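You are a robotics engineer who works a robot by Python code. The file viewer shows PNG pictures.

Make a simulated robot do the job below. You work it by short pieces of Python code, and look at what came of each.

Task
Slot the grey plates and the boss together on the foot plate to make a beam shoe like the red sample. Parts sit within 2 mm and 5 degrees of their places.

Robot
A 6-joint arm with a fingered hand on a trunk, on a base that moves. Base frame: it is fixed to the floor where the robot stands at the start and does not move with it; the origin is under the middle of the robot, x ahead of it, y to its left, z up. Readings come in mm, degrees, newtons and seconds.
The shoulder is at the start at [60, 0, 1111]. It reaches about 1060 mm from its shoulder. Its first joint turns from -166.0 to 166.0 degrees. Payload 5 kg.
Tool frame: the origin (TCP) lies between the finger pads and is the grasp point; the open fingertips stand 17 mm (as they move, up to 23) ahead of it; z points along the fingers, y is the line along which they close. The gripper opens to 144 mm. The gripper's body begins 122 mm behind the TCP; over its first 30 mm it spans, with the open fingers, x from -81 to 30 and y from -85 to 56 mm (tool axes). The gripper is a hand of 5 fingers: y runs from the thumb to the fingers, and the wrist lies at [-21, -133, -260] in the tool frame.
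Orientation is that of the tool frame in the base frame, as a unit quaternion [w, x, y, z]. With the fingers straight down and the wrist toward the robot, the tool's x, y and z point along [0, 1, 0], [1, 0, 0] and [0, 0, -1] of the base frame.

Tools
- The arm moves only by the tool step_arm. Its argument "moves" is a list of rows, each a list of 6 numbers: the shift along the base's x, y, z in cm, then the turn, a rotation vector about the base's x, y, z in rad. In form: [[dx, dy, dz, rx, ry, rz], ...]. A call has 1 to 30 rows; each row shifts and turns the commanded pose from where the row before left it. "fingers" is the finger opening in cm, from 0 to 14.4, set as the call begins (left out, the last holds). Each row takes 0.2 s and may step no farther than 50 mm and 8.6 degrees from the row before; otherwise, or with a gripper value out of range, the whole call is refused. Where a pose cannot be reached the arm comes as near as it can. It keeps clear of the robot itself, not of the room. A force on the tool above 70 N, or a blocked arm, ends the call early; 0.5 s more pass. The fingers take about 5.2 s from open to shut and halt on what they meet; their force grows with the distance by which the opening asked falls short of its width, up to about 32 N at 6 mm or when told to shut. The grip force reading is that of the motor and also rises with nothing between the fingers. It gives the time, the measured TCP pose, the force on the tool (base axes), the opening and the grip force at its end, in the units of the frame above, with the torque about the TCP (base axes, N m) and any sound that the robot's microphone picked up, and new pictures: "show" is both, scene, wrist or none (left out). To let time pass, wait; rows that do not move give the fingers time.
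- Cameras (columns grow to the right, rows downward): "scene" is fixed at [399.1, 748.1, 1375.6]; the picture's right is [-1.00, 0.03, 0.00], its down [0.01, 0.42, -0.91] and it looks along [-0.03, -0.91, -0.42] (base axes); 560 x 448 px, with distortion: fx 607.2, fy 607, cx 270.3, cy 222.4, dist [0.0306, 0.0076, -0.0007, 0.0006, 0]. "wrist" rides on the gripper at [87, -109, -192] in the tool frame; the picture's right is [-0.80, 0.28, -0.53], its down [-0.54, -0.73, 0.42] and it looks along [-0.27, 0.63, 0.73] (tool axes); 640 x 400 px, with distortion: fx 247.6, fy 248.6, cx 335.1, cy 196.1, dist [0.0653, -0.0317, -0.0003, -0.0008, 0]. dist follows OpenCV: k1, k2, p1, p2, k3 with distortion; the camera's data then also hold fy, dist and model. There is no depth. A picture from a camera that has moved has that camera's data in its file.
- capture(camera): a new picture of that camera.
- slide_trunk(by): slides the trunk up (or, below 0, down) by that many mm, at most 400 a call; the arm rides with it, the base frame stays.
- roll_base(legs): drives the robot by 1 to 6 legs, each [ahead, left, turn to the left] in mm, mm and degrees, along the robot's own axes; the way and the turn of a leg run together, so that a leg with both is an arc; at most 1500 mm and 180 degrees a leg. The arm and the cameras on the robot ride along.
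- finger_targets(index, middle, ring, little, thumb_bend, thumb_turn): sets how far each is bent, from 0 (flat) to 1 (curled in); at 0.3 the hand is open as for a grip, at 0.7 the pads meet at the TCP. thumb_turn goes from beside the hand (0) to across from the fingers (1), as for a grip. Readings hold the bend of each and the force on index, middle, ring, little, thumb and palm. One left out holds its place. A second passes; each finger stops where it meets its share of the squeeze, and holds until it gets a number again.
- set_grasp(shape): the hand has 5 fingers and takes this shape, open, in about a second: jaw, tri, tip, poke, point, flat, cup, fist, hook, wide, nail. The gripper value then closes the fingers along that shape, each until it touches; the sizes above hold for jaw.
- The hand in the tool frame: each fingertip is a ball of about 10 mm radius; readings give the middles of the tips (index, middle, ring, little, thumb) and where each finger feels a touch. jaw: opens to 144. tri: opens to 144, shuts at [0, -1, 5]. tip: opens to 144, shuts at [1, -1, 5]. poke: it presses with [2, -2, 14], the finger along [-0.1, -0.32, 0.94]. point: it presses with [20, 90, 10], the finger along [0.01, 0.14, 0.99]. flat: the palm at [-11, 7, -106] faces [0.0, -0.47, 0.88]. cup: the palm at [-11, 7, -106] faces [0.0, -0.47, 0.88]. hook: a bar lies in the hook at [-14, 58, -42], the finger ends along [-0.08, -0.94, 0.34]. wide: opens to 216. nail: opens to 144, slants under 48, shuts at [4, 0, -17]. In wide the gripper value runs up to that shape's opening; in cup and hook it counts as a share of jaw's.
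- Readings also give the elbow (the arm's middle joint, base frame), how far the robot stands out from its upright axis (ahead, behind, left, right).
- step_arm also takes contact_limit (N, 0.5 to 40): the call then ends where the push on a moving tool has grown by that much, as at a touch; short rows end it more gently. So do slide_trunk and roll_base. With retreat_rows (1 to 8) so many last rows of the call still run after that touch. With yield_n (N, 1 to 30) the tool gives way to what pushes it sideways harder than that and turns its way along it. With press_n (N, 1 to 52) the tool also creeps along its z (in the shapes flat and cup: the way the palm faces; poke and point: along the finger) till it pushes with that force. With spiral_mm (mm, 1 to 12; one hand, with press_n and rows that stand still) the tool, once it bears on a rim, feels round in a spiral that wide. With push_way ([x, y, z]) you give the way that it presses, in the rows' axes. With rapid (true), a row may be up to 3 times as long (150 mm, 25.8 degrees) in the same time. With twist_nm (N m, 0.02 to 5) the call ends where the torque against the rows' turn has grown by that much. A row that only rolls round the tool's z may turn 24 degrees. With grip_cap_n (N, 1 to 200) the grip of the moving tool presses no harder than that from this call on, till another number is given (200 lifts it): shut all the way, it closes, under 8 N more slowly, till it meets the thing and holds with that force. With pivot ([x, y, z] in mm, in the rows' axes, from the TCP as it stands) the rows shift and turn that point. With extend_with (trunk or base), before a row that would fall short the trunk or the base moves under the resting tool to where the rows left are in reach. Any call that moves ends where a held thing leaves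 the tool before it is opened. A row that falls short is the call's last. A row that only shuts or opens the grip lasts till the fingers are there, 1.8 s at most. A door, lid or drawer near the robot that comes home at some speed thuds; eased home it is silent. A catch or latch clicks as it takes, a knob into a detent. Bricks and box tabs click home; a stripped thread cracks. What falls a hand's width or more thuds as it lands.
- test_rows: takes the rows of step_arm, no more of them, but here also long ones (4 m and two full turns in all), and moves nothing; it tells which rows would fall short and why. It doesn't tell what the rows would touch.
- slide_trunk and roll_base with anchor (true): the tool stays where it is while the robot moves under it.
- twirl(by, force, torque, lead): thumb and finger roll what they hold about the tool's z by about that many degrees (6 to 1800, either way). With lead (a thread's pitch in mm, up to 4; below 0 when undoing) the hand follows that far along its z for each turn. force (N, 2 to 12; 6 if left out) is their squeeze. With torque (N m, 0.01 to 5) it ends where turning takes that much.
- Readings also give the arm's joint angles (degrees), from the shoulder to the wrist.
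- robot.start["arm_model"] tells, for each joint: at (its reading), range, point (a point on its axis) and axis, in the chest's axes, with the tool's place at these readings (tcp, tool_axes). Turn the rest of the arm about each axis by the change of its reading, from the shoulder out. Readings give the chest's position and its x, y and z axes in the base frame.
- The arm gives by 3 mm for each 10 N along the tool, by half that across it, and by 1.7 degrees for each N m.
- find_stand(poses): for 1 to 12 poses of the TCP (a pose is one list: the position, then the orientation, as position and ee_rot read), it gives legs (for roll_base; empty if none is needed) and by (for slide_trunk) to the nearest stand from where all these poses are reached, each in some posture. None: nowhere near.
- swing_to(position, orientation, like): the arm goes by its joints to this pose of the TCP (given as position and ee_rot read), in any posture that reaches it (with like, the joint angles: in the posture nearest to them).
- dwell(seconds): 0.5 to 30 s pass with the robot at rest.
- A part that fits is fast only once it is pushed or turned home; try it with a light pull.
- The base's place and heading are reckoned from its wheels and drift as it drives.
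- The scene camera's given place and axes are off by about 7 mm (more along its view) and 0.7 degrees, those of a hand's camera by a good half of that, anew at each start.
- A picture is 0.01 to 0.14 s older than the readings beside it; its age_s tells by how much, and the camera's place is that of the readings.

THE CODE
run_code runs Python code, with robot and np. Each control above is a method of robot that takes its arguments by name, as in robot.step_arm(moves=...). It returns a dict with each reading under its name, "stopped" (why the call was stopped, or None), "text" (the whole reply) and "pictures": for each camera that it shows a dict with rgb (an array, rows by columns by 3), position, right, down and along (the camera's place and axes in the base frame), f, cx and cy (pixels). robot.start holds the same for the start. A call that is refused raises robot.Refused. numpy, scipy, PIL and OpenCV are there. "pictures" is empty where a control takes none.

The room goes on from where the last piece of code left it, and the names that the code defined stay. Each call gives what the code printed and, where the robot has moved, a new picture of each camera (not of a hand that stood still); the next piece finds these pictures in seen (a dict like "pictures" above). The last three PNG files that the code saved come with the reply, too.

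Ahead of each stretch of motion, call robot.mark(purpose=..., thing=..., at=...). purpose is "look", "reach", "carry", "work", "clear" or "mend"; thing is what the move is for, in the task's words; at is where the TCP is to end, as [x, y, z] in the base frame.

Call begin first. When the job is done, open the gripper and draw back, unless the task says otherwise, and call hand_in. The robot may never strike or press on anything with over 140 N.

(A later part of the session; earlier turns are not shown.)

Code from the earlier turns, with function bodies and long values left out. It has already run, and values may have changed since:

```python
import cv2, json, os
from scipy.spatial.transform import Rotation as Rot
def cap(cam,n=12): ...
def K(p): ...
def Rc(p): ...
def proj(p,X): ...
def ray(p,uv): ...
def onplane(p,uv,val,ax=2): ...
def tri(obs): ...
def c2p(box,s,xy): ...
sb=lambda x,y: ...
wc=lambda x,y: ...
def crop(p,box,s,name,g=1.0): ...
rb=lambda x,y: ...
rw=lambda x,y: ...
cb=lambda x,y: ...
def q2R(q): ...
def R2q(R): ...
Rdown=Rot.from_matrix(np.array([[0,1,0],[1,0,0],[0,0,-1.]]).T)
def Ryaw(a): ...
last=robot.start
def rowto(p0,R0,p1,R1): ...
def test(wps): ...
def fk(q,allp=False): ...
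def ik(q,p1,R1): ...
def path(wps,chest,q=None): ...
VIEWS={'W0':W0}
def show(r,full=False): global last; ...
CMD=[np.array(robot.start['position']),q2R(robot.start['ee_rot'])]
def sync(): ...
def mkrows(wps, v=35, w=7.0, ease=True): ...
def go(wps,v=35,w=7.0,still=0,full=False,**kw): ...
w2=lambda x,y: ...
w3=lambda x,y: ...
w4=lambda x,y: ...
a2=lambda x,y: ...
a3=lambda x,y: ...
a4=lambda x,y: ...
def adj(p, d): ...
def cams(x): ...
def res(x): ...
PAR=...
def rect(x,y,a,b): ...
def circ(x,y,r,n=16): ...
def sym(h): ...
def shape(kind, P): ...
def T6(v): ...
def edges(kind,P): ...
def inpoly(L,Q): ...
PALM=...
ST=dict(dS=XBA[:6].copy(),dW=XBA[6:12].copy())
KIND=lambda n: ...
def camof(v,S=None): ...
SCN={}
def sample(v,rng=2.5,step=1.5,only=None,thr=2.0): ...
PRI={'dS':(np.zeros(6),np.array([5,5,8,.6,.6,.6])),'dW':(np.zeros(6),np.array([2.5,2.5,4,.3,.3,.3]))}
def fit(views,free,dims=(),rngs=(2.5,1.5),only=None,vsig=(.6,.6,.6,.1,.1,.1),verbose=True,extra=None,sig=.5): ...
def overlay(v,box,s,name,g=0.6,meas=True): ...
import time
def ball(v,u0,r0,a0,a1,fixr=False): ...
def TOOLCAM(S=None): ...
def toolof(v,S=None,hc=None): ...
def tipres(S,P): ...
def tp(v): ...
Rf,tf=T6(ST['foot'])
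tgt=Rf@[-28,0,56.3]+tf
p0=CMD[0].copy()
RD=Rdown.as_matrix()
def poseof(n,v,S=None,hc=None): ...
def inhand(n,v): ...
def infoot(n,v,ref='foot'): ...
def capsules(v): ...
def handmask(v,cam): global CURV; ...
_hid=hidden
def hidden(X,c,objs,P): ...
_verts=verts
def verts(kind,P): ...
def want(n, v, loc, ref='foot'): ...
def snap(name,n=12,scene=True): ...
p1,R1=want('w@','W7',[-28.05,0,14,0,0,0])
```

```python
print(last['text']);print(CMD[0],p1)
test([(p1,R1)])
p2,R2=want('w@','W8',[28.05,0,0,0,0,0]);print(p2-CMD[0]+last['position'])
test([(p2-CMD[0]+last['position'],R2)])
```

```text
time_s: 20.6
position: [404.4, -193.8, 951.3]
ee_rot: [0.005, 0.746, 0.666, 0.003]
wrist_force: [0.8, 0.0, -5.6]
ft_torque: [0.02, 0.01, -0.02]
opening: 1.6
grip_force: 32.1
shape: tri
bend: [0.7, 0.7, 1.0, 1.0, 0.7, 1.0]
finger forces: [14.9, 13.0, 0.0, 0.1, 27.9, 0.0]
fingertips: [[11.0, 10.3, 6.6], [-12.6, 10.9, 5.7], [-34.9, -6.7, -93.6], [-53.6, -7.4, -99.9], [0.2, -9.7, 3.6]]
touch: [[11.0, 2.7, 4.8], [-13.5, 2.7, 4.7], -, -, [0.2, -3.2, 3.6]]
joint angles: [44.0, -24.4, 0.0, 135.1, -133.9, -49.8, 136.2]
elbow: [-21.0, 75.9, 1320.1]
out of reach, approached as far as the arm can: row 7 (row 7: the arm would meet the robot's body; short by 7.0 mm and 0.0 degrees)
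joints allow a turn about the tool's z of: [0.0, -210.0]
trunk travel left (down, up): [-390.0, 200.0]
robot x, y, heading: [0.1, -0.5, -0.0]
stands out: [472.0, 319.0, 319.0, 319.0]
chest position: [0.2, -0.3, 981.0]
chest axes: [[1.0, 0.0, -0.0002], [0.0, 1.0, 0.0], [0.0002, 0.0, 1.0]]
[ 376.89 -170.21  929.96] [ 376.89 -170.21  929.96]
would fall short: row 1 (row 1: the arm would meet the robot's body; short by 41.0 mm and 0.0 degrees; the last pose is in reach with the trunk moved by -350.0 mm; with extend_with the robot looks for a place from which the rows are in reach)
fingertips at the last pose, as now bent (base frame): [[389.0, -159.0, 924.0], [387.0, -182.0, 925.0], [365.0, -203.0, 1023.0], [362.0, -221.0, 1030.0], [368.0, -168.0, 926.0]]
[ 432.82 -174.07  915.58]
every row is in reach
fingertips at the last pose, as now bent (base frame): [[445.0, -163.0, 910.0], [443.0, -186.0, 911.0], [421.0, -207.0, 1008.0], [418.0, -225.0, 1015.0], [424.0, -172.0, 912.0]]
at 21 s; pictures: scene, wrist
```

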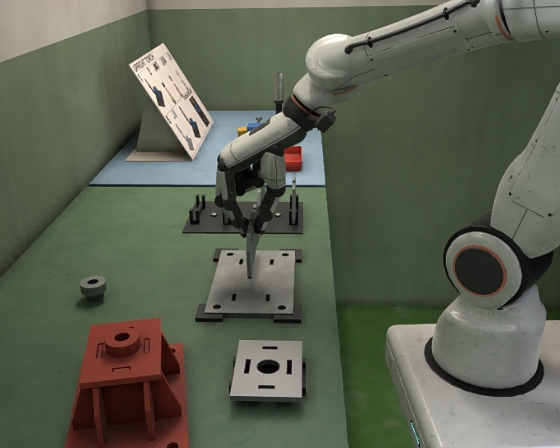

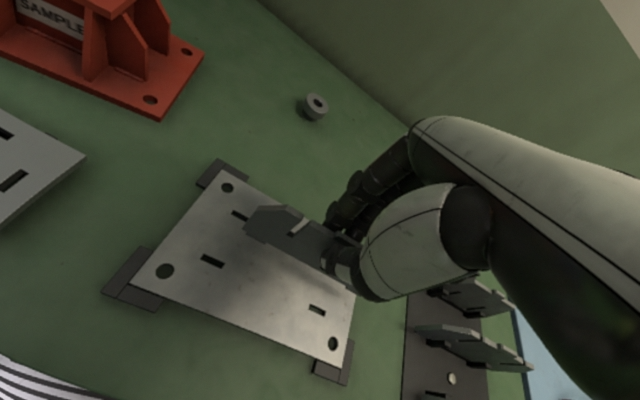

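```python
KNOWN=('time_s','position','ee_rot','wrist_force','ft_torque','opening','grip_force','shape','bend','finger forces','fingertips','touch','joint angles','elbow','joints allow','trunk travel','robot x','stands out','chest')
def show(r,full=False):
    global last; last=r
    if full: print(r['text']); return
    R=q2R(r['ee_rot']); e=(R*Rdown.inv()).as_euler('xyz',degrees=True)
    print('t',r['time_s'],'pos',r['position'],'rpy',e.round(2),'F',r['wrist_force'],'T',r['ft_torque'],'open',r['opening'],'ff',r['finger forces'],'stop:',r['stopped'])
    for l in r['text'].split('\n'):
        if not l.startswith(KNOWN): print('   ',l)
def go(wps,v=35,w=7.0,still=0,full=False,**kw):
    rows,p,R=mkrows(wps,v,w);rows+=[[0.]*6]*still
    tx=robot.test_rows(moves=rows)['text']
    if not tx.startswith('every row'): raise RuntimeError(tx)
    r=robot.step_arm(moves=rows,**kw);show(r,full)
    if r['stopped'] or 'out of reach' in r['text']: sync()
    else: CMD[0]=p;CMD[1]=R
    return r
r=robot.roll_base(legs=[[-75,0,0]],anchor=True);show(r,True);sync()
snap('W9');SCN['W9']=SCN['SW9']=SCN['W7']
fit(['W9'],['dW9_'],only=['foot'],vsig=(4,4,4,.6,.6,.6),rngs=(5,3,1.5))
print(tp('W9'))
overlay('W9',(80,130,410,400),4,'a.png')
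```

```text
time_s: 22.8
position: [403.9, -194.5, 950.6]
ee_rot: [0.005, 0.746, 0.666, 0.003]
wrist_force: [0.3, 0.2, -5.1]
ft_torque: [0.0, -0.01, 0.02]
opening: 1.9
grip_force: 32.1
shape: tri
bend: [0.7, 0.7, 1.0, 1.0, 0.7, 1.0]
finger forces: [15.0, 13.2, 0.1, 0.1, 27.8, 0.1]
fingertips: [[9.8, 9.8, 6.0], [-13.1, 11.0, 5.2], [-35.9, -6.1, -93.4], [-53.6, -7.4, -99.9], [-0.8, -9.5, 4.0]]
touch: [[9.7, 2.6, 5.7], [-13.2, 2.8, 4.9], -, -, [-1.1, -2.5, 4.2]]
joint angles: [35.4, -14.1, 0.0, 126.9, -139.6, -42.8, 143.3]
elbow: [-56.2, 27.4, 1334.4]
trunk travel left (down, up): [-391.0, 199.0]
robot x, y, heading: [-73.9, 1.3, 0.1]
stands out: [547.0, 319.0, 319.0, 319.0]
chest position: [-75.4, 0.2, 982.7]
chest axes: [[1.0, 0.0014, -0.0005], [-0.0014, 1.0, 0.0001], [0.0005, -0.0001, 1.0]]
dW9_ [ 0.11  2.46 -1.01  0.11  0.16 -0.1 ] +- [1.27 0.53 0.32 0.11 0.23 0.06]
{'W9:foot': (375, 0.1)}
[ 403.8  -193.48  951.74   -0.12   -0.78   -6.44]
at 23 s; pictures: scene, wrist, a.png
```

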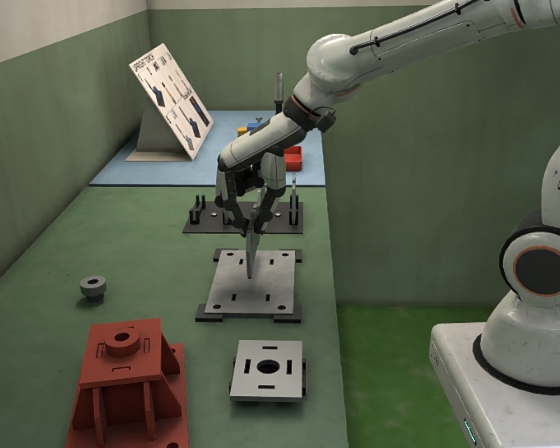

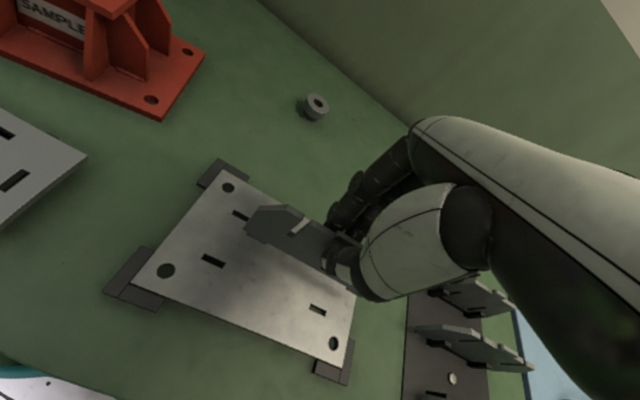

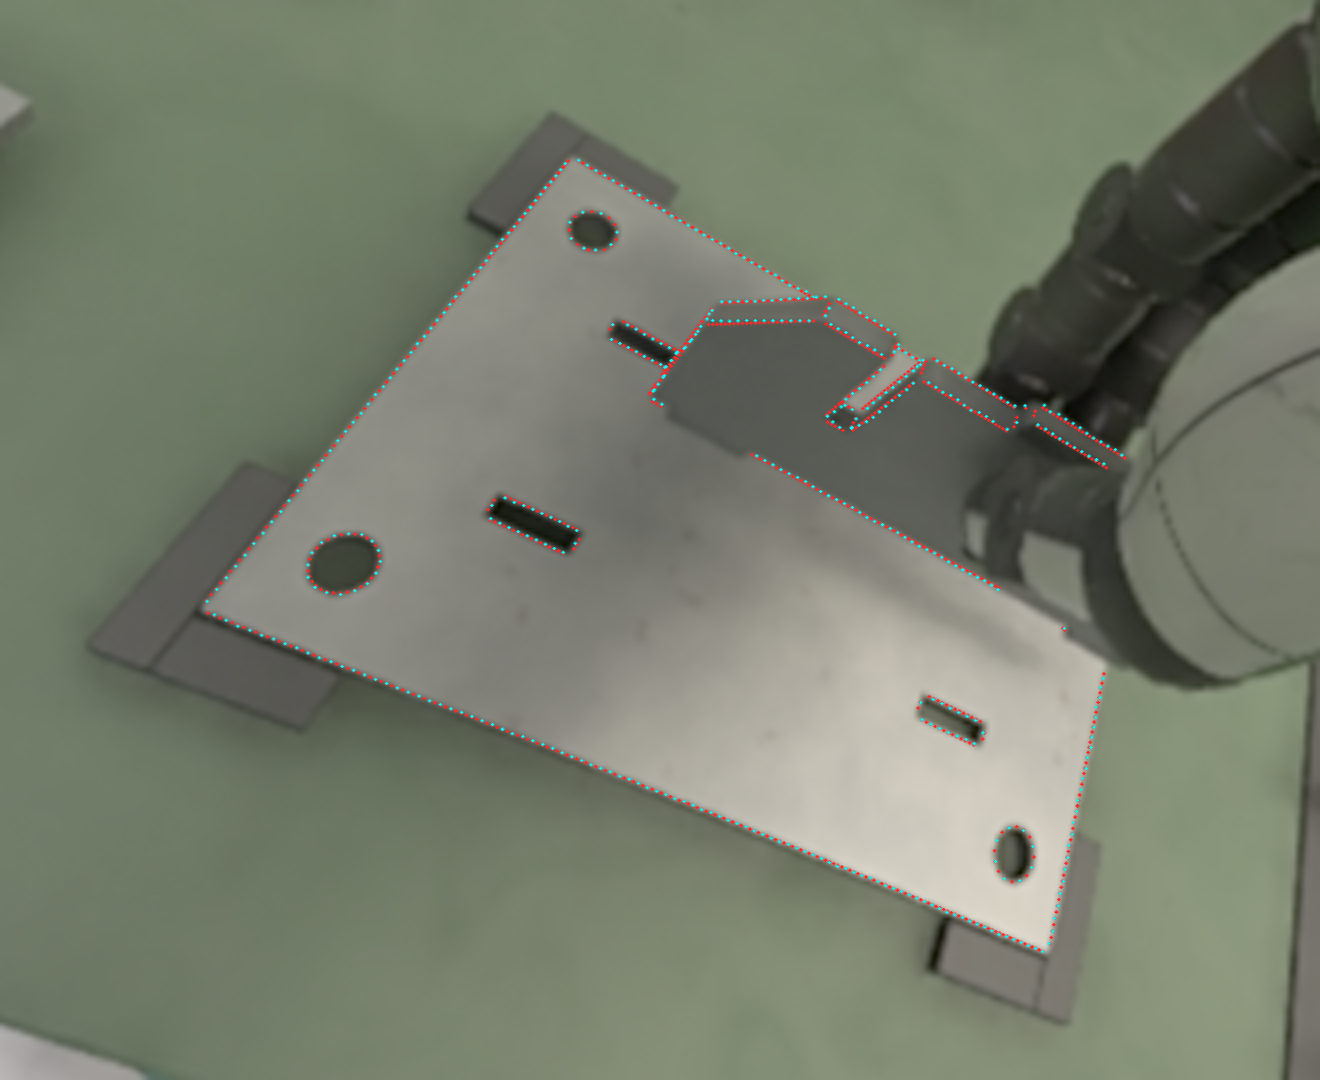

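```python
def _hid(X,c,objs,P):
    h=np.zeros(len(X),bool)
    for kind,R,t in objs:
        L,lo,hi,M=shape(kind,P);A=(X-t)@R@M;C=(c-t)@R@M;D=C-A;ln=np.linalg.norm(D,axis=1);mn=np.full(len(X),.3)
        if kind in('web','cross'): mn[(np.abs(A[:,2])<hi+.01)&((A[:,1]<-.01)|(A[:,1]>P['H']+.01))]=5
        for z in np.linspace(lo+.02,hi-.02,9):
            s=(z-A[:,2])/D[:,2];ok=(s*ln>mn)&(s<1)&~h
            if ok.any(): h[ok]|=inpoly(L,(A+D*s[:,None])[ok,:2])
    return h
for k in '789':
    ST['w@'+k]=ST['w@'].copy();SCN['W'+k]=SCN['SW'+k]=['foot','c1','c2','w1','w@'+k]
fit(['W7','SW7'],['w@7'],only=['w@7'],verbose=False);fit(['W9','SW9'],['w@9'],only=['w@9'],verbose=False)
PRI['dW9_']=(np.zeros(6),np.array([2,2,2,.2,.2,.2]))
V2=['S0','W0','W1','W2','W3','W4','W5','W7','W8','W9','SW7','SW8','SW9']
SCN['W0']=SCN['W1']=['foot']
for k in '789': SCN['SW'+k]=['w@'+k]
t0=time.time()
fit(V2,['dS','dW']+['d'+v+'_' for v in V2 if v[0]=='W']+SCN['S0']+['w@7','w@8','w@9'],['t','wL','we','wT','cy','ww','wsb','wtab','tabh','sy','cL','ce','cT','sx','ctab','csb','cw','H','fW','fL','hx','hy','hr','sw','sl','tc','btd','bc','bl'],extra=tipres,rngs=(1.5,1.5))
print(time.time()-t0,infoot('w@9','W9'))
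overlay('W9',(230,190,390,310),8,'a.png')
```

```text
dS [  0.31  -1.34 -11.57   0.62  -0.28   1.03] +- [1.78 1.26 1.8  0.06 0.08 0.08]
dW [-1.76  2.52  5.16 -0.13 -0.45  0.4 ] +- [0.45 0.47 0.79 0.06 0.06 0.07]
dW0_ [-0.08  0.03 -0.28  0.03 -0.08 -0.01] +- [0.56 0.54 0.57 0.06 0.06 0.07]
dW1_ [ 0.1  -0.33 -0.04  0.03 -0.03  0.04] +- [0.55 0.54 0.57 0.06 0.07 0.07]
dW2_ [ 0.48 -0.06 -0.19 -0.02  0.02  0.15] +- [0.42 0.41 0.4  0.06 0.06 0.05]
dW3_ [-0.42 -0.13  0.3  -0.02  0.08 -0.01] +- [0.35 0.35 0.33 0.06 0.06 0.04]
dW4_ [-0.32 -0.42 -0.21 -0.01 -0.04 -0.03] +- [0.38 0.38 0.35 0.07 0.06 0.05]
dW5_ [-0.51  0.52  0.27  0.04  0.01 -0.01] +- [0.36 0.36 0.33 0.07 0.06 0.05]
dW7_ [-0.1  -0.3   0.84  0.07 -0.07  0.06] +- [0.4  0.39 0.36 0.07 0.07 0.05]
dW8_ [ 0.92  0.66 -0.52 -0.09  0.08 -0.1 ] +- [0.4  0.4  0.33 0.06 0.06 0.04]
dW9_ [-0.04  0.4  -1.2  -0.1   0.06 -0.11] +- [0.5  0.49 0.35 0.07 0.07 0.05]
foot [ 405.1  -171.71  860.36   -0.01   -0.01   -5.04] +- [0.59 0.65 0.63 0.02 0.02 0.07]
c1 [ 314.79 -455.51  863.8    -0.     -0.15   -5.12] +- [0.55 0.64 0.75 0.05 0.1  0.11]
c2 [ 454.51 -467.43  863.39    0.03    0.04   -5.06] +- [0.55 0.62 0.69 0.05 0.09 0.09]
w1 [ 384.55 -461.35  863.67   -0.01   -0.05   -5.07] +- [0.54 0.62 0.68 0.05 0.09 0.09]
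w2 [ 524.07 -473.33  863.43    0.      0.18   -5.17] +- [0.58 0.64 0.72 0.05 0.12 0.12]
w@7 [ -0.14  -0.68 -56.99   0.3    0.38   1.55] +- [0.5  0.64 0.74 0.29 0.17 0.19]
w@8 [ -0.71  -1.27 -56.11   0.     0.55   0.73] +- [0.49 0.56 0.7  0.23 0.13 0.15]
w@9 [ -0.87  -1.89 -56.26  -0.16   0.93   0.25] +- [0.49 0.56 0.7  0.2  0.13 0.14]
{'t': (6.05, 0.04), 'wL': (79.66, 0.19), 'we': (45.76, 0.29), 'wT': (61.8, 0.2), 'cy': (41.96, 0.16), 'ww': (7.27, 0.12), 'wsb': (35.29, 0.3), 'wtab': (15.0, 0.18), 'tabh': (7.27, 0.1), 'sy': (63.06, 0.12), 'cL': (63.76, 0.24), 'ce': (12.88, 0.92), 'cT': (43.97, 0.16), 'sx': (28.1, 0.06), 'ctab': (9.69, 0.17), 'csb': (36.9, 0.48), 'cw': (6.71, 0.33), 'H': (70.85, 0.22), 'fW': (70.37, 0.09), 'fL': (110.36, 0.14), 'hx': (52.17, 0.09), 'hy': (93.19, 0.12), 'hr': (6.72, 0.04), 'sw': (3.09, 0.04), 'sl': (11.11, 0.09), 'tc': (0.63, 0.04), 'btd': (6.12, 0.46), 'bc': (-0.07, 0.19), 'bl': (-0.06, 0.4)}
{'S0:foot': (273, 0.1), 'S0:c1': (114, 0.42), 'S0:c2': (105, 0.22), 'S0:w1': (133, 0.4), 'S0:w2': (131, 0.23), 'W0:foot': (205, 0.14), 'W1:foot': (159, 0.13), 'W2:foot': (305, 0.11), 'W2:c1': (118, 0.24), 'W2:c2': (120, 0.32), 'W2:w1': (141, 0.24), 'W2:w2': (145, 0.27), 'W3:foot': (254, 0.09), 'W3:c1': (172, 0.11), 'W3:c2': (134, 0.23), 'W3:w1': (168, 0.17), 'W3:w2': (152, 0.17), 'W4:foot': (72, 0.09), 'W4:c2': (202, 0.13), 'W4:w1': (12, 0.11), 'W4:w2': (160, 0.15), 'W5:foot': (43, 0.06), 'W5:c2': (243, 0.17), 'W5:w2': (198, 0.21), 'W7:foot': (233, 0.11), 'W7:c2': (114, 0.18), 'W7:w@7': (199, 0.17), 'W8:foot': (375, 0.08), 'W8:c1': (1, 0.16), 'W8:c2': (73, 0.09), 'W8:w1': (173, 0.22), 'W8:w@8': (244, 0.13), 'W9:foot': (375, 0.09), 'W9:c1': (1, 0.2), 'W9:c2': (68, 0.11), 'W9:w1': (173, 0.19), 'W9:w@9': (247, 0.13), 'SW7:w@7': (125, 0.21), 'SW8:w@8': (142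, 0.26), 'SW9:w@9': (143, 0.22)}
13.688653469085693 [  0.77 -22.6   35.61  -0.27   0.38  -1.22]
at 23 s; pictures: a.png
```

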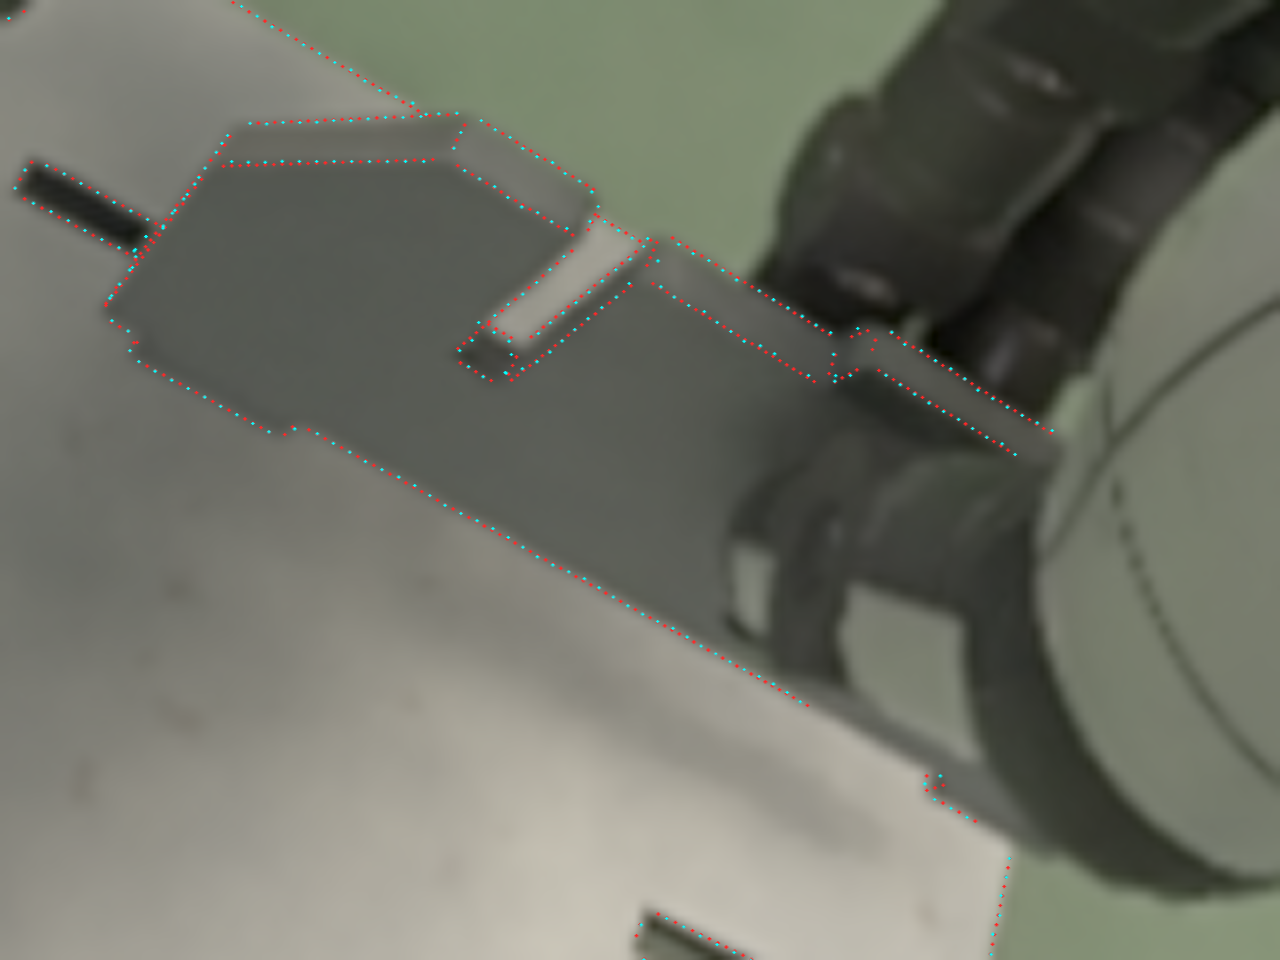

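```python
NV=[9]
def look(static,held=None,prev=None,rngs=(3,2,1.5),ref=('foot',),pics=True,sbox=(245,215,325,315)):
    NV[0]+=1;k=str(NV[0]);v='W'+k;snap(v);SCN[v]=SCN['S'+v]=list(static)+([held+'@'+k] if held else [])
    if held: n=held+'@'+k;ST[n]=np.array(prev,float)
    fit([v],['d'+v+'_'],only=list(ref),rngs=(3,1.5),vsig=(.8,.8,.8,.1,.1,.1),verbose=False)
    if held:
        fit([v,'S'+v],['d'+v+'_',n],only=list(ref)+[n],rngs=rngs,vsig=(.8,.8,.8,.1,.1,.1))
        print(v,'part in foot frame',infoot(n,v))
    print(v,'tool',tp(v),'cmd',CMD[0],(CMD[1]*Rdown.inv()).as_euler('xyz',degrees=True),[last['fingertips'][i] for i in(0,1,4)])
    if pics: overlay(v,(215,180,395,320),7,'a.png',meas=False);overlay('S'+v,sbox,10,'b.png',meas=False)
    return v
p1,R1=want('w@9','W9',[-28.1,0,10,0,0,0])
go([(p1,R1)],v=16)
v=look(['foot','c1','c2','w1'],'w',ST['w@9'])
```

```text
t 23.9 pos [375.1, -169.9, 926.7] rpy [ 0.45 -1.03 -5.36] F [0.6, -0.4, -4.3] T [0.0, -0.04, 0.0] open 1.9 ff [14.8, 13.2, 0.0, 0.1, 28.0, 0.1] stop: None
dW10_ [-1.   -0.46  0.05  0.02 -0.03 -0.04] +- [0.41 0.28 0.13 0.05 0.07 0.03]
w@10 [ -1.04  -1.93 -56.44  -0.18   1.12   0.2 ] +- [0.16 0.2  0.31 0.2  0.12 0.12]
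{'W10:foot': (355, 0.09), 'W10:w@10': (225, 0.17), 'SW10:foot': (244, 0.1), 'SW10:w@10': (151, 0.3)}
W10 part in foot frame [-28.4   -1.01   9.18   0.22   0.12  -0.04]
W10 tool [ 376.91 -168.7   926.      0.4    -1.     -5.29] cmd [ 376.68 -169.67  924.99] [ 0.14 -1.04 -5.27] [[9.8, 9.8, 6.0], [-13.1, 11.0, 5.2], [-0.8, -9.5, 4.0]]
at 24 s; pictures: scene, wrist, a.png, b.png
```

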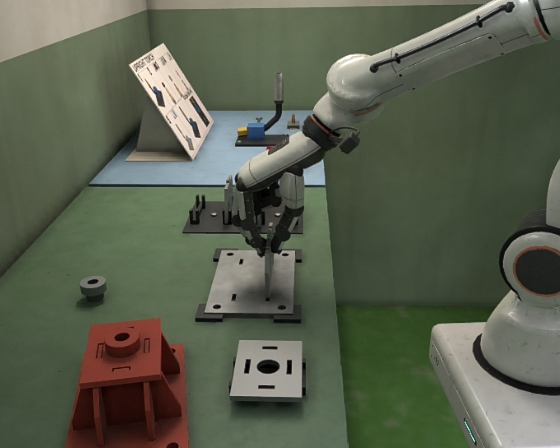

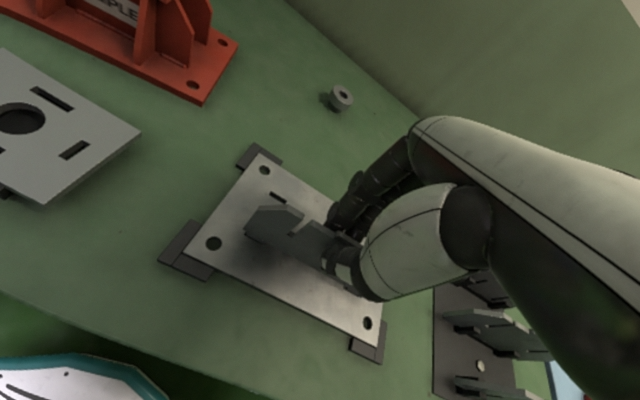

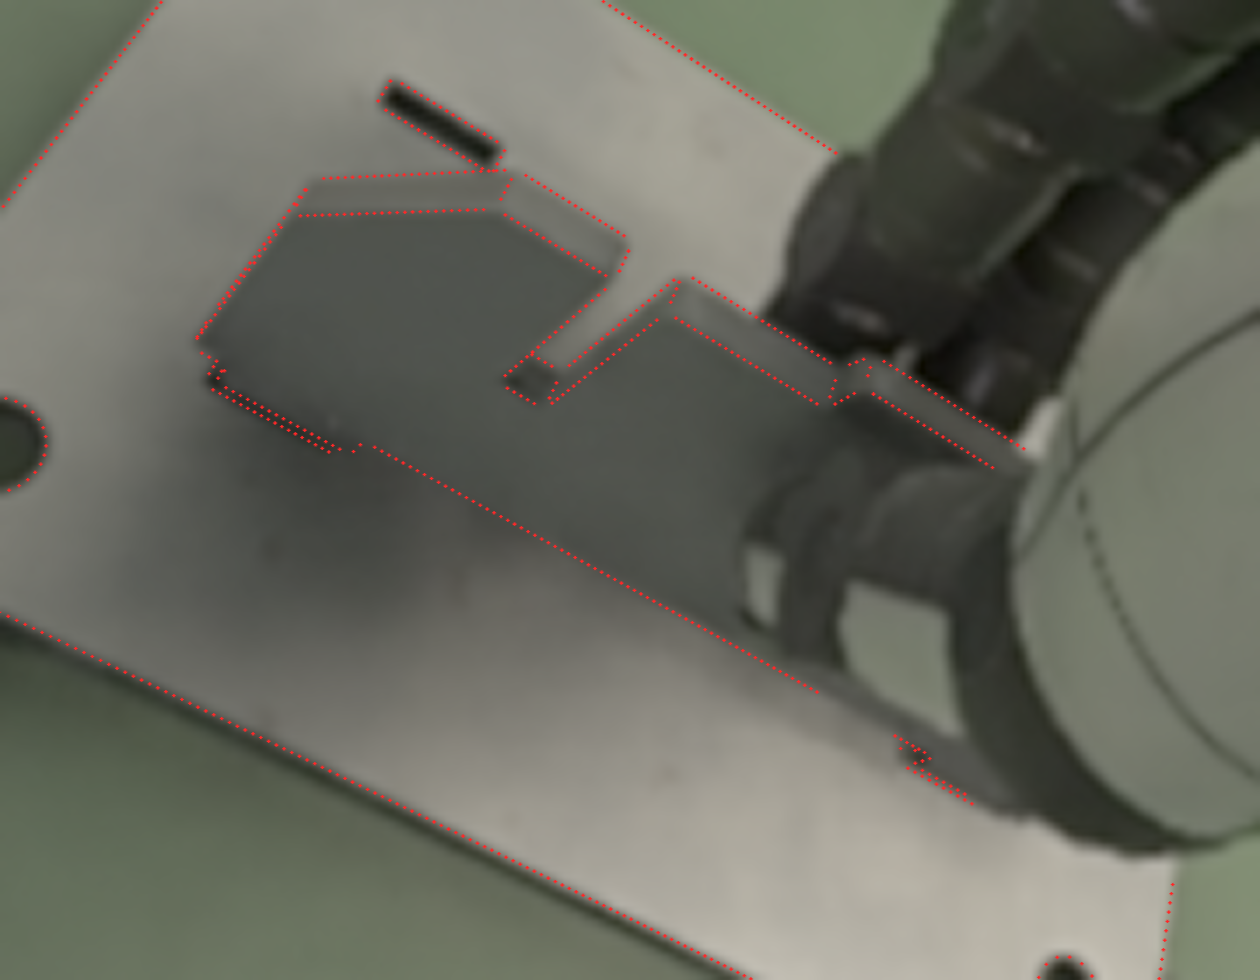

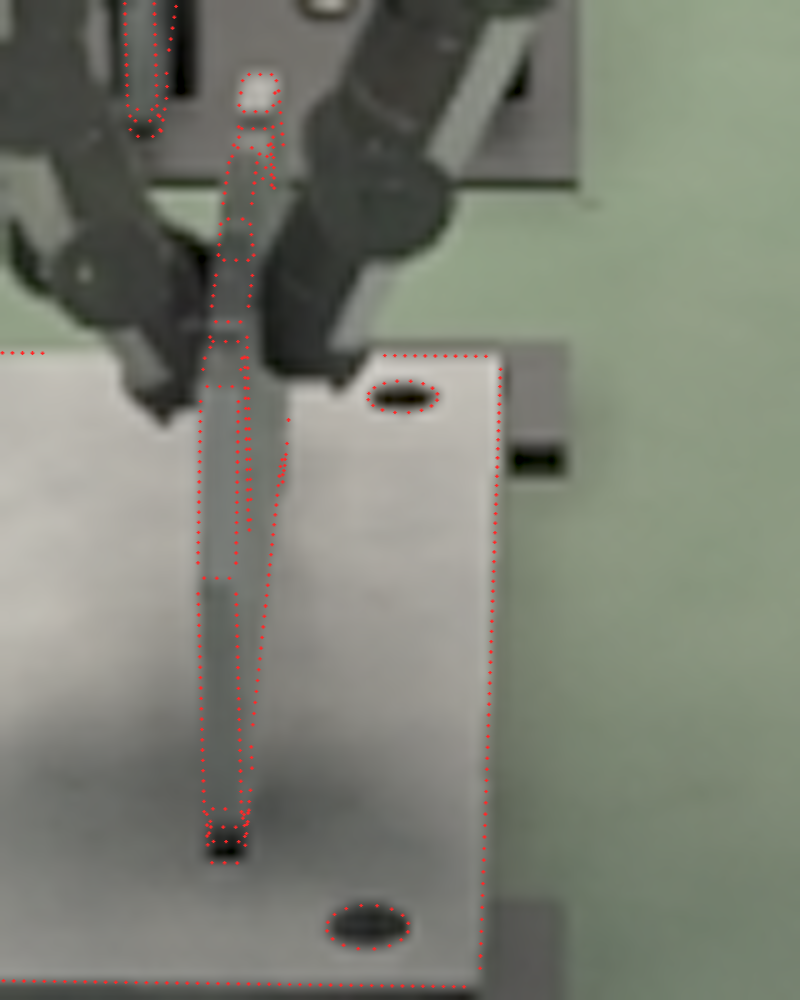

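```python
a=want('w@10','W10',[-28.1,0,8,0,0,0]);b=want('w@10','W10',[-28.1,0,-1.5,0,0,0])
go([a,b],v=1.5,contact_limit=7)
v=look(['foot','c1','c2','w1'],'w',ST['w@10'])
```

```text
t 25.8 pos [376.2, -167.2, 924.8] rpy [-0.04 -0.89 -5.27] F [0.3, -0.5, -2.7] T [0.03, 0.01, 0.01] open 1.8 ff [16.5, 14.1, 0.0, 0.1, 30.5, 0.1] stop: stopped in row 7: the force on the tool changed by as much as was asked; the commanded pose now lies on the row's line, as far along as the tool got
    stopped in row 7: the force on the tool changed by as much as was asked; the commanded pose now lies on the row's line, as far along as the tool got
dW11_ [ 0.12 -0.56  0.35 -0.04  0.03  0.01] +- [0.41 0.28 0.13 0.05 0.07 0.03]
w@11 [ -2.16  -1.86 -56.7    0.32   2.16   1.98] +- [0.15 0.24 0.3  0.22 0.11 0.13]
{'W11:foot': (337, 0.09), 'W11:w@11': (231, 0.14), 'SW11:foot': (239, 0.1), 'SW11:w@11': (156, 0.33)}
W11 part in foot frame [-29.91   1.     7.17   0.3    1.31   1.77]
W11 tool [ 376.86 -166.36  924.25    0.     -0.86   -5.25] cmd [ 376.2 -167.2  924.8] [-0.04 -0.89 -5.27] [[14.1, 9.3, 5.0], [-14.9, 10.0, 4.7], [-0.8, -10.5, 4.3]]
at 26 s; pictures: scene, wrist, a.png, b.png
```

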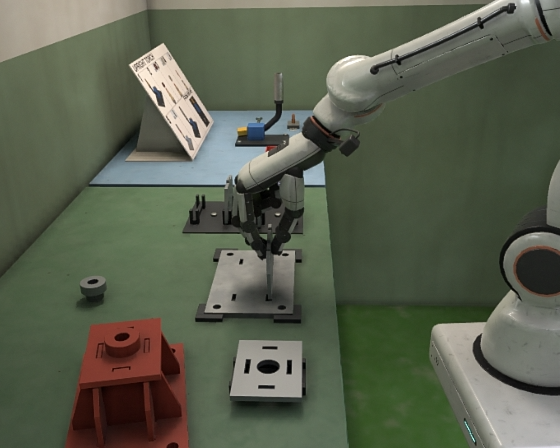

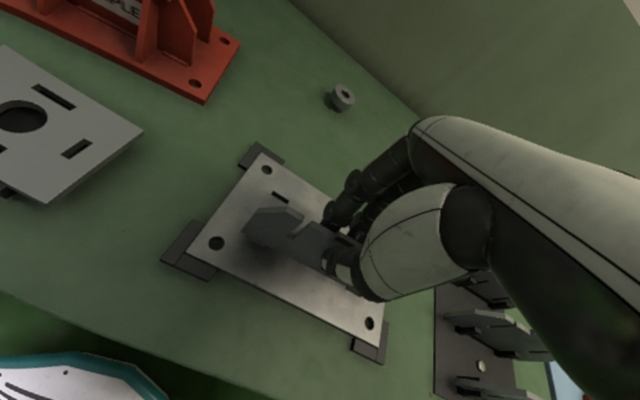

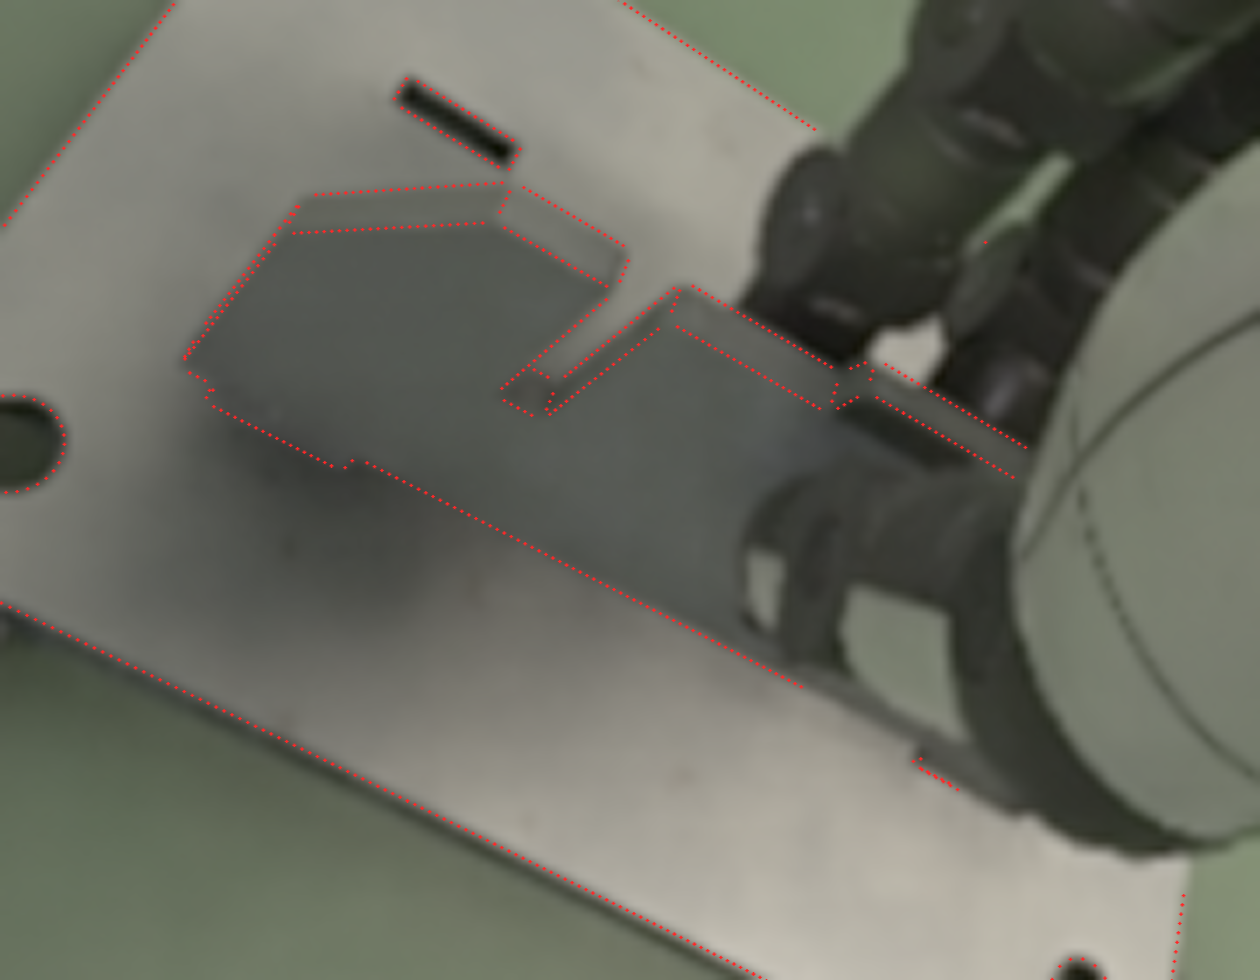

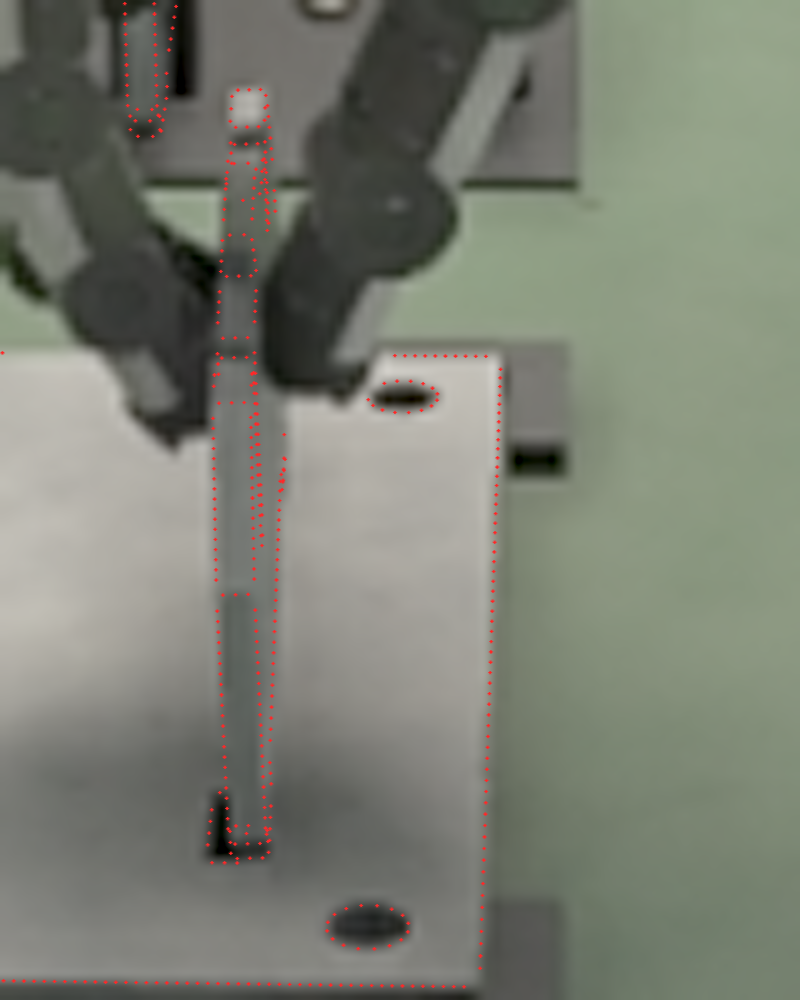

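```python
PAR.update(btd=7.0,bc=.4,bl=.3)
a=want('w@11','W11',[-28.1,0,8.2,0,0,0])
go([(CMD[0]+[0,0,1.0],CMD[1]),a],v=1.5,w=1.0,grip_cap_n=15)
v=look(['foot','c1','c2','w1'],'w',ST['w@11'])
```

```text
t 27.0 pos [378.9, -167.5, 926.0] rpy [-0.36 -2.29 -6.48] F [-0.5, -0.2, -5.0] T [0.02, -0.03, -0.03] open 1.8 ff [6.6, 6.6, 0.0, 0.0, 13.3, 0.0] stop: None
dW12_ [-0.66 -0.33 -0.05 -0.01 -0.    0.01] +- [0.4  0.28 0.13 0.05 0.07 0.03]
w@12 [ -2.84  -0.71 -56.98   1.01   2.14   2.45] +- [0.17 0.25 0.32 0.24 0.12 0.15]
{'W12:foot': (343, 0.09), 'W12:w@12': (222, 0.14), 'SW12:foot': (237, 0.1), 'SW12:w@12': (144, 0.31)}
W12 part in foot frame [-28.09   0.73   7.3    0.59  -0.09   0.81]
W12 tool [ 377.9  -167.56  924.69   -0.33   -2.26   -6.66] cmd [ 376.7  -167.99  925.83] [-0.3  -2.21 -7.02] [[13.0, 9.6, 4.5], [-11.8, 11.9, 5.3], [-0.7, -12.3, 4.1]]
at 27 s; pictures: scene, wrist, a.png, b.png
```

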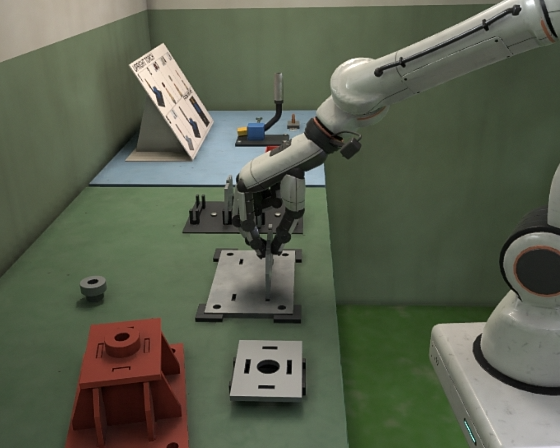

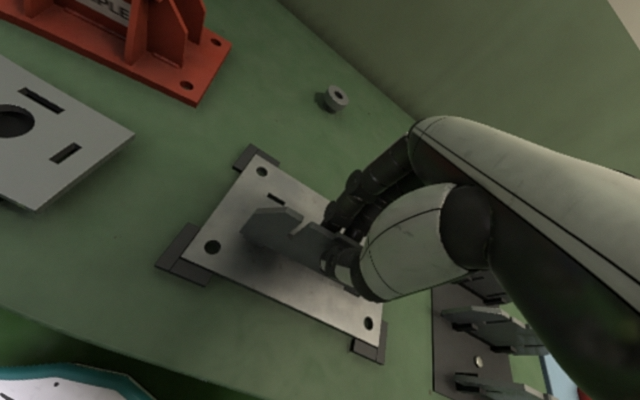

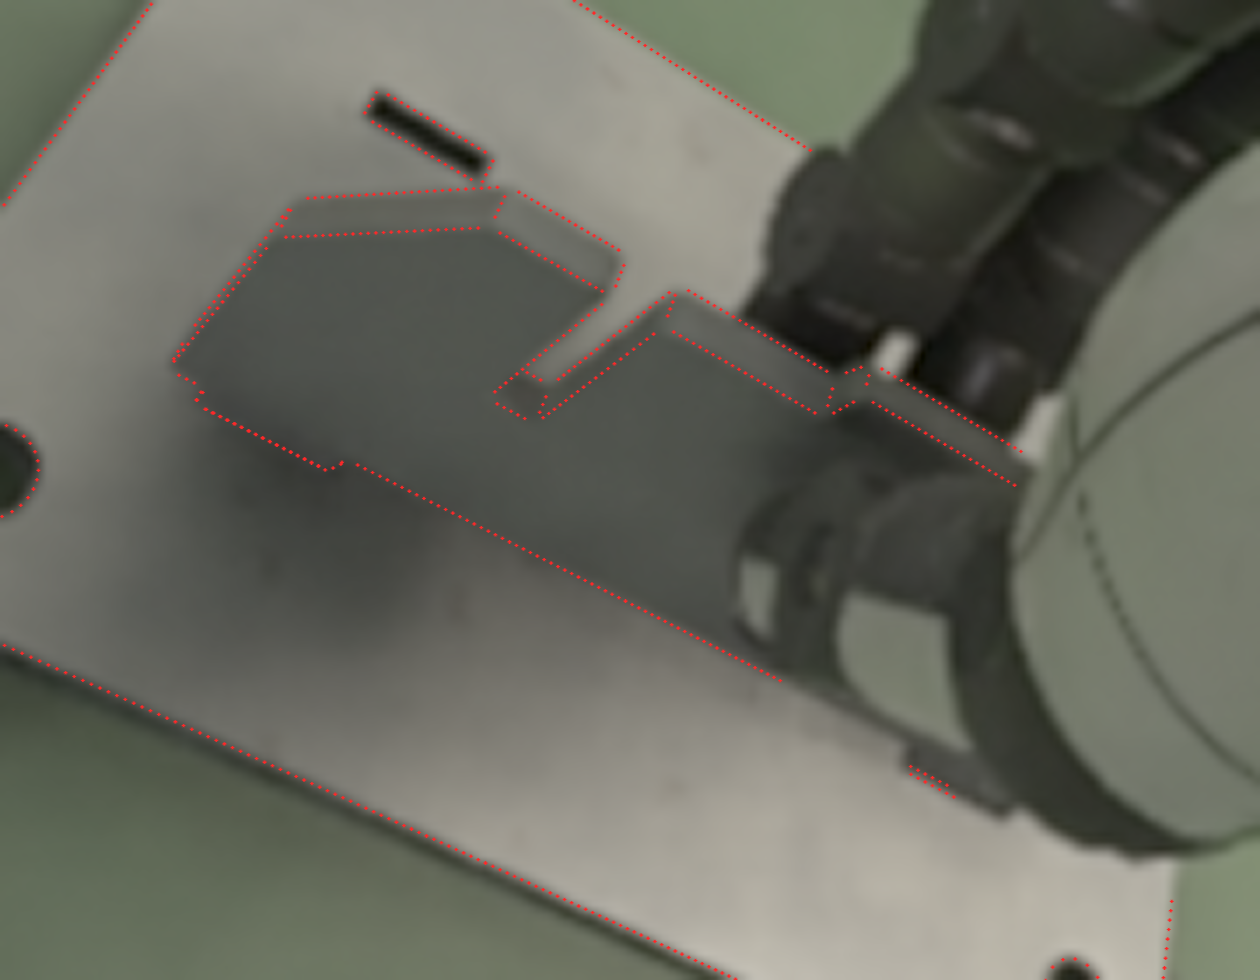

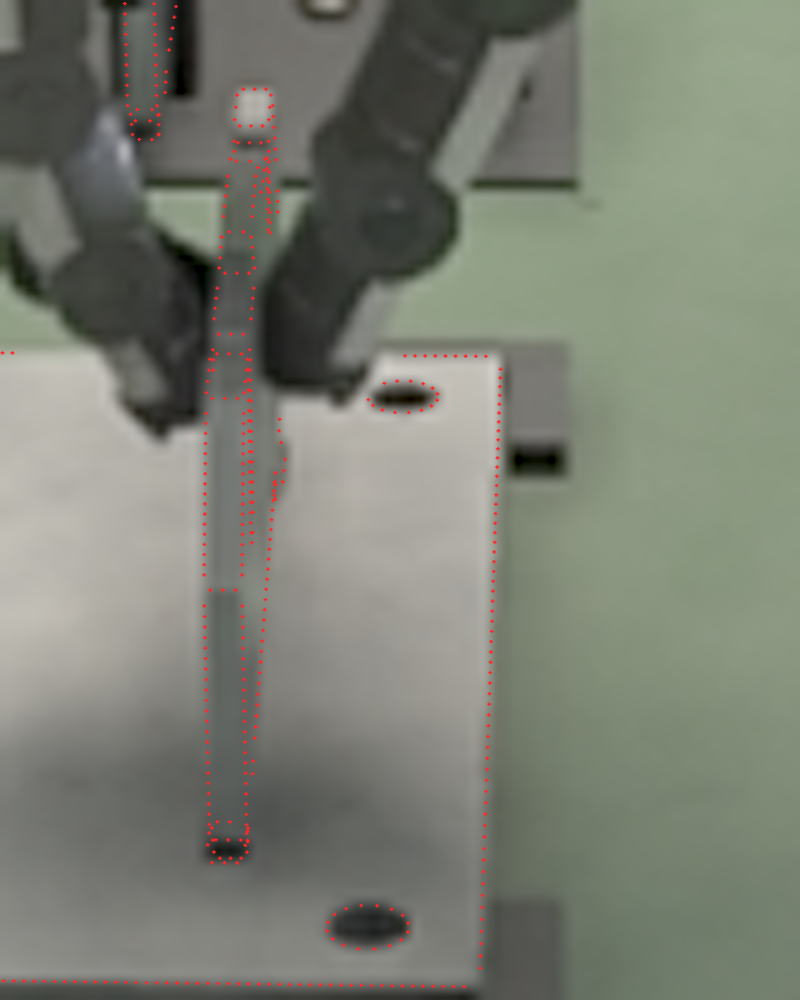

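```python
a=want('w@12','W12',[-28.1,-0.3,7.3,0.3,0,-0.05]);b=want('w@12','W12',[-28.1,-0.3,4,0.3,0,-0.05])
go([a,b],v=1.0,w=0.5,contact_limit=6)
v=look(['foot','c1','c2','w1'],'w',ST['w@12'])
```

```text
t 28.8 pos [377.9, -168.4, 920.2] rpy [-0.34 -2.3  -7.54] F [-0.2, 0.0, -4.8] T [0.0, 0.0, 0.01] open 1.2 ff [5.8, 6.2, 0.0, 0.0, 11.9, 0.0] stop: None
dW13_ [-0.07  0.53 -0.78 -0.1   0.08 -0.01] +- [0.4  0.27 0.13 0.05 0.07 0.03]
w@13 [ -2.24  -0.89 -57.53   0.85   1.41   2.55] +- [0.18 0.29 0.34 0.26 0.12 0.16]
{'W13:foot': (343, 0.09), 'W13:w@13': (219, 0.16), 'SW13:foot': (233, 0.09), 'SW13:w@13': (144, 0.39)}
W13 part in foot frame [-27.66   0.15   3.43   0.46  -0.86  -0.06]
W13 tool [ 377.65 -167.95  921.36   -0.29   -2.29   -7.64] cmd [ 376.73 -168.74  922.53] [-0.59 -2.13 -7.88] [[12.7, 9.0, 5.1], [-11.8, 11.9, 5.3], [-0.7, -12.3, 4.1]]
at 29 s; pictures: scene, wrist, a.png, b.png
```

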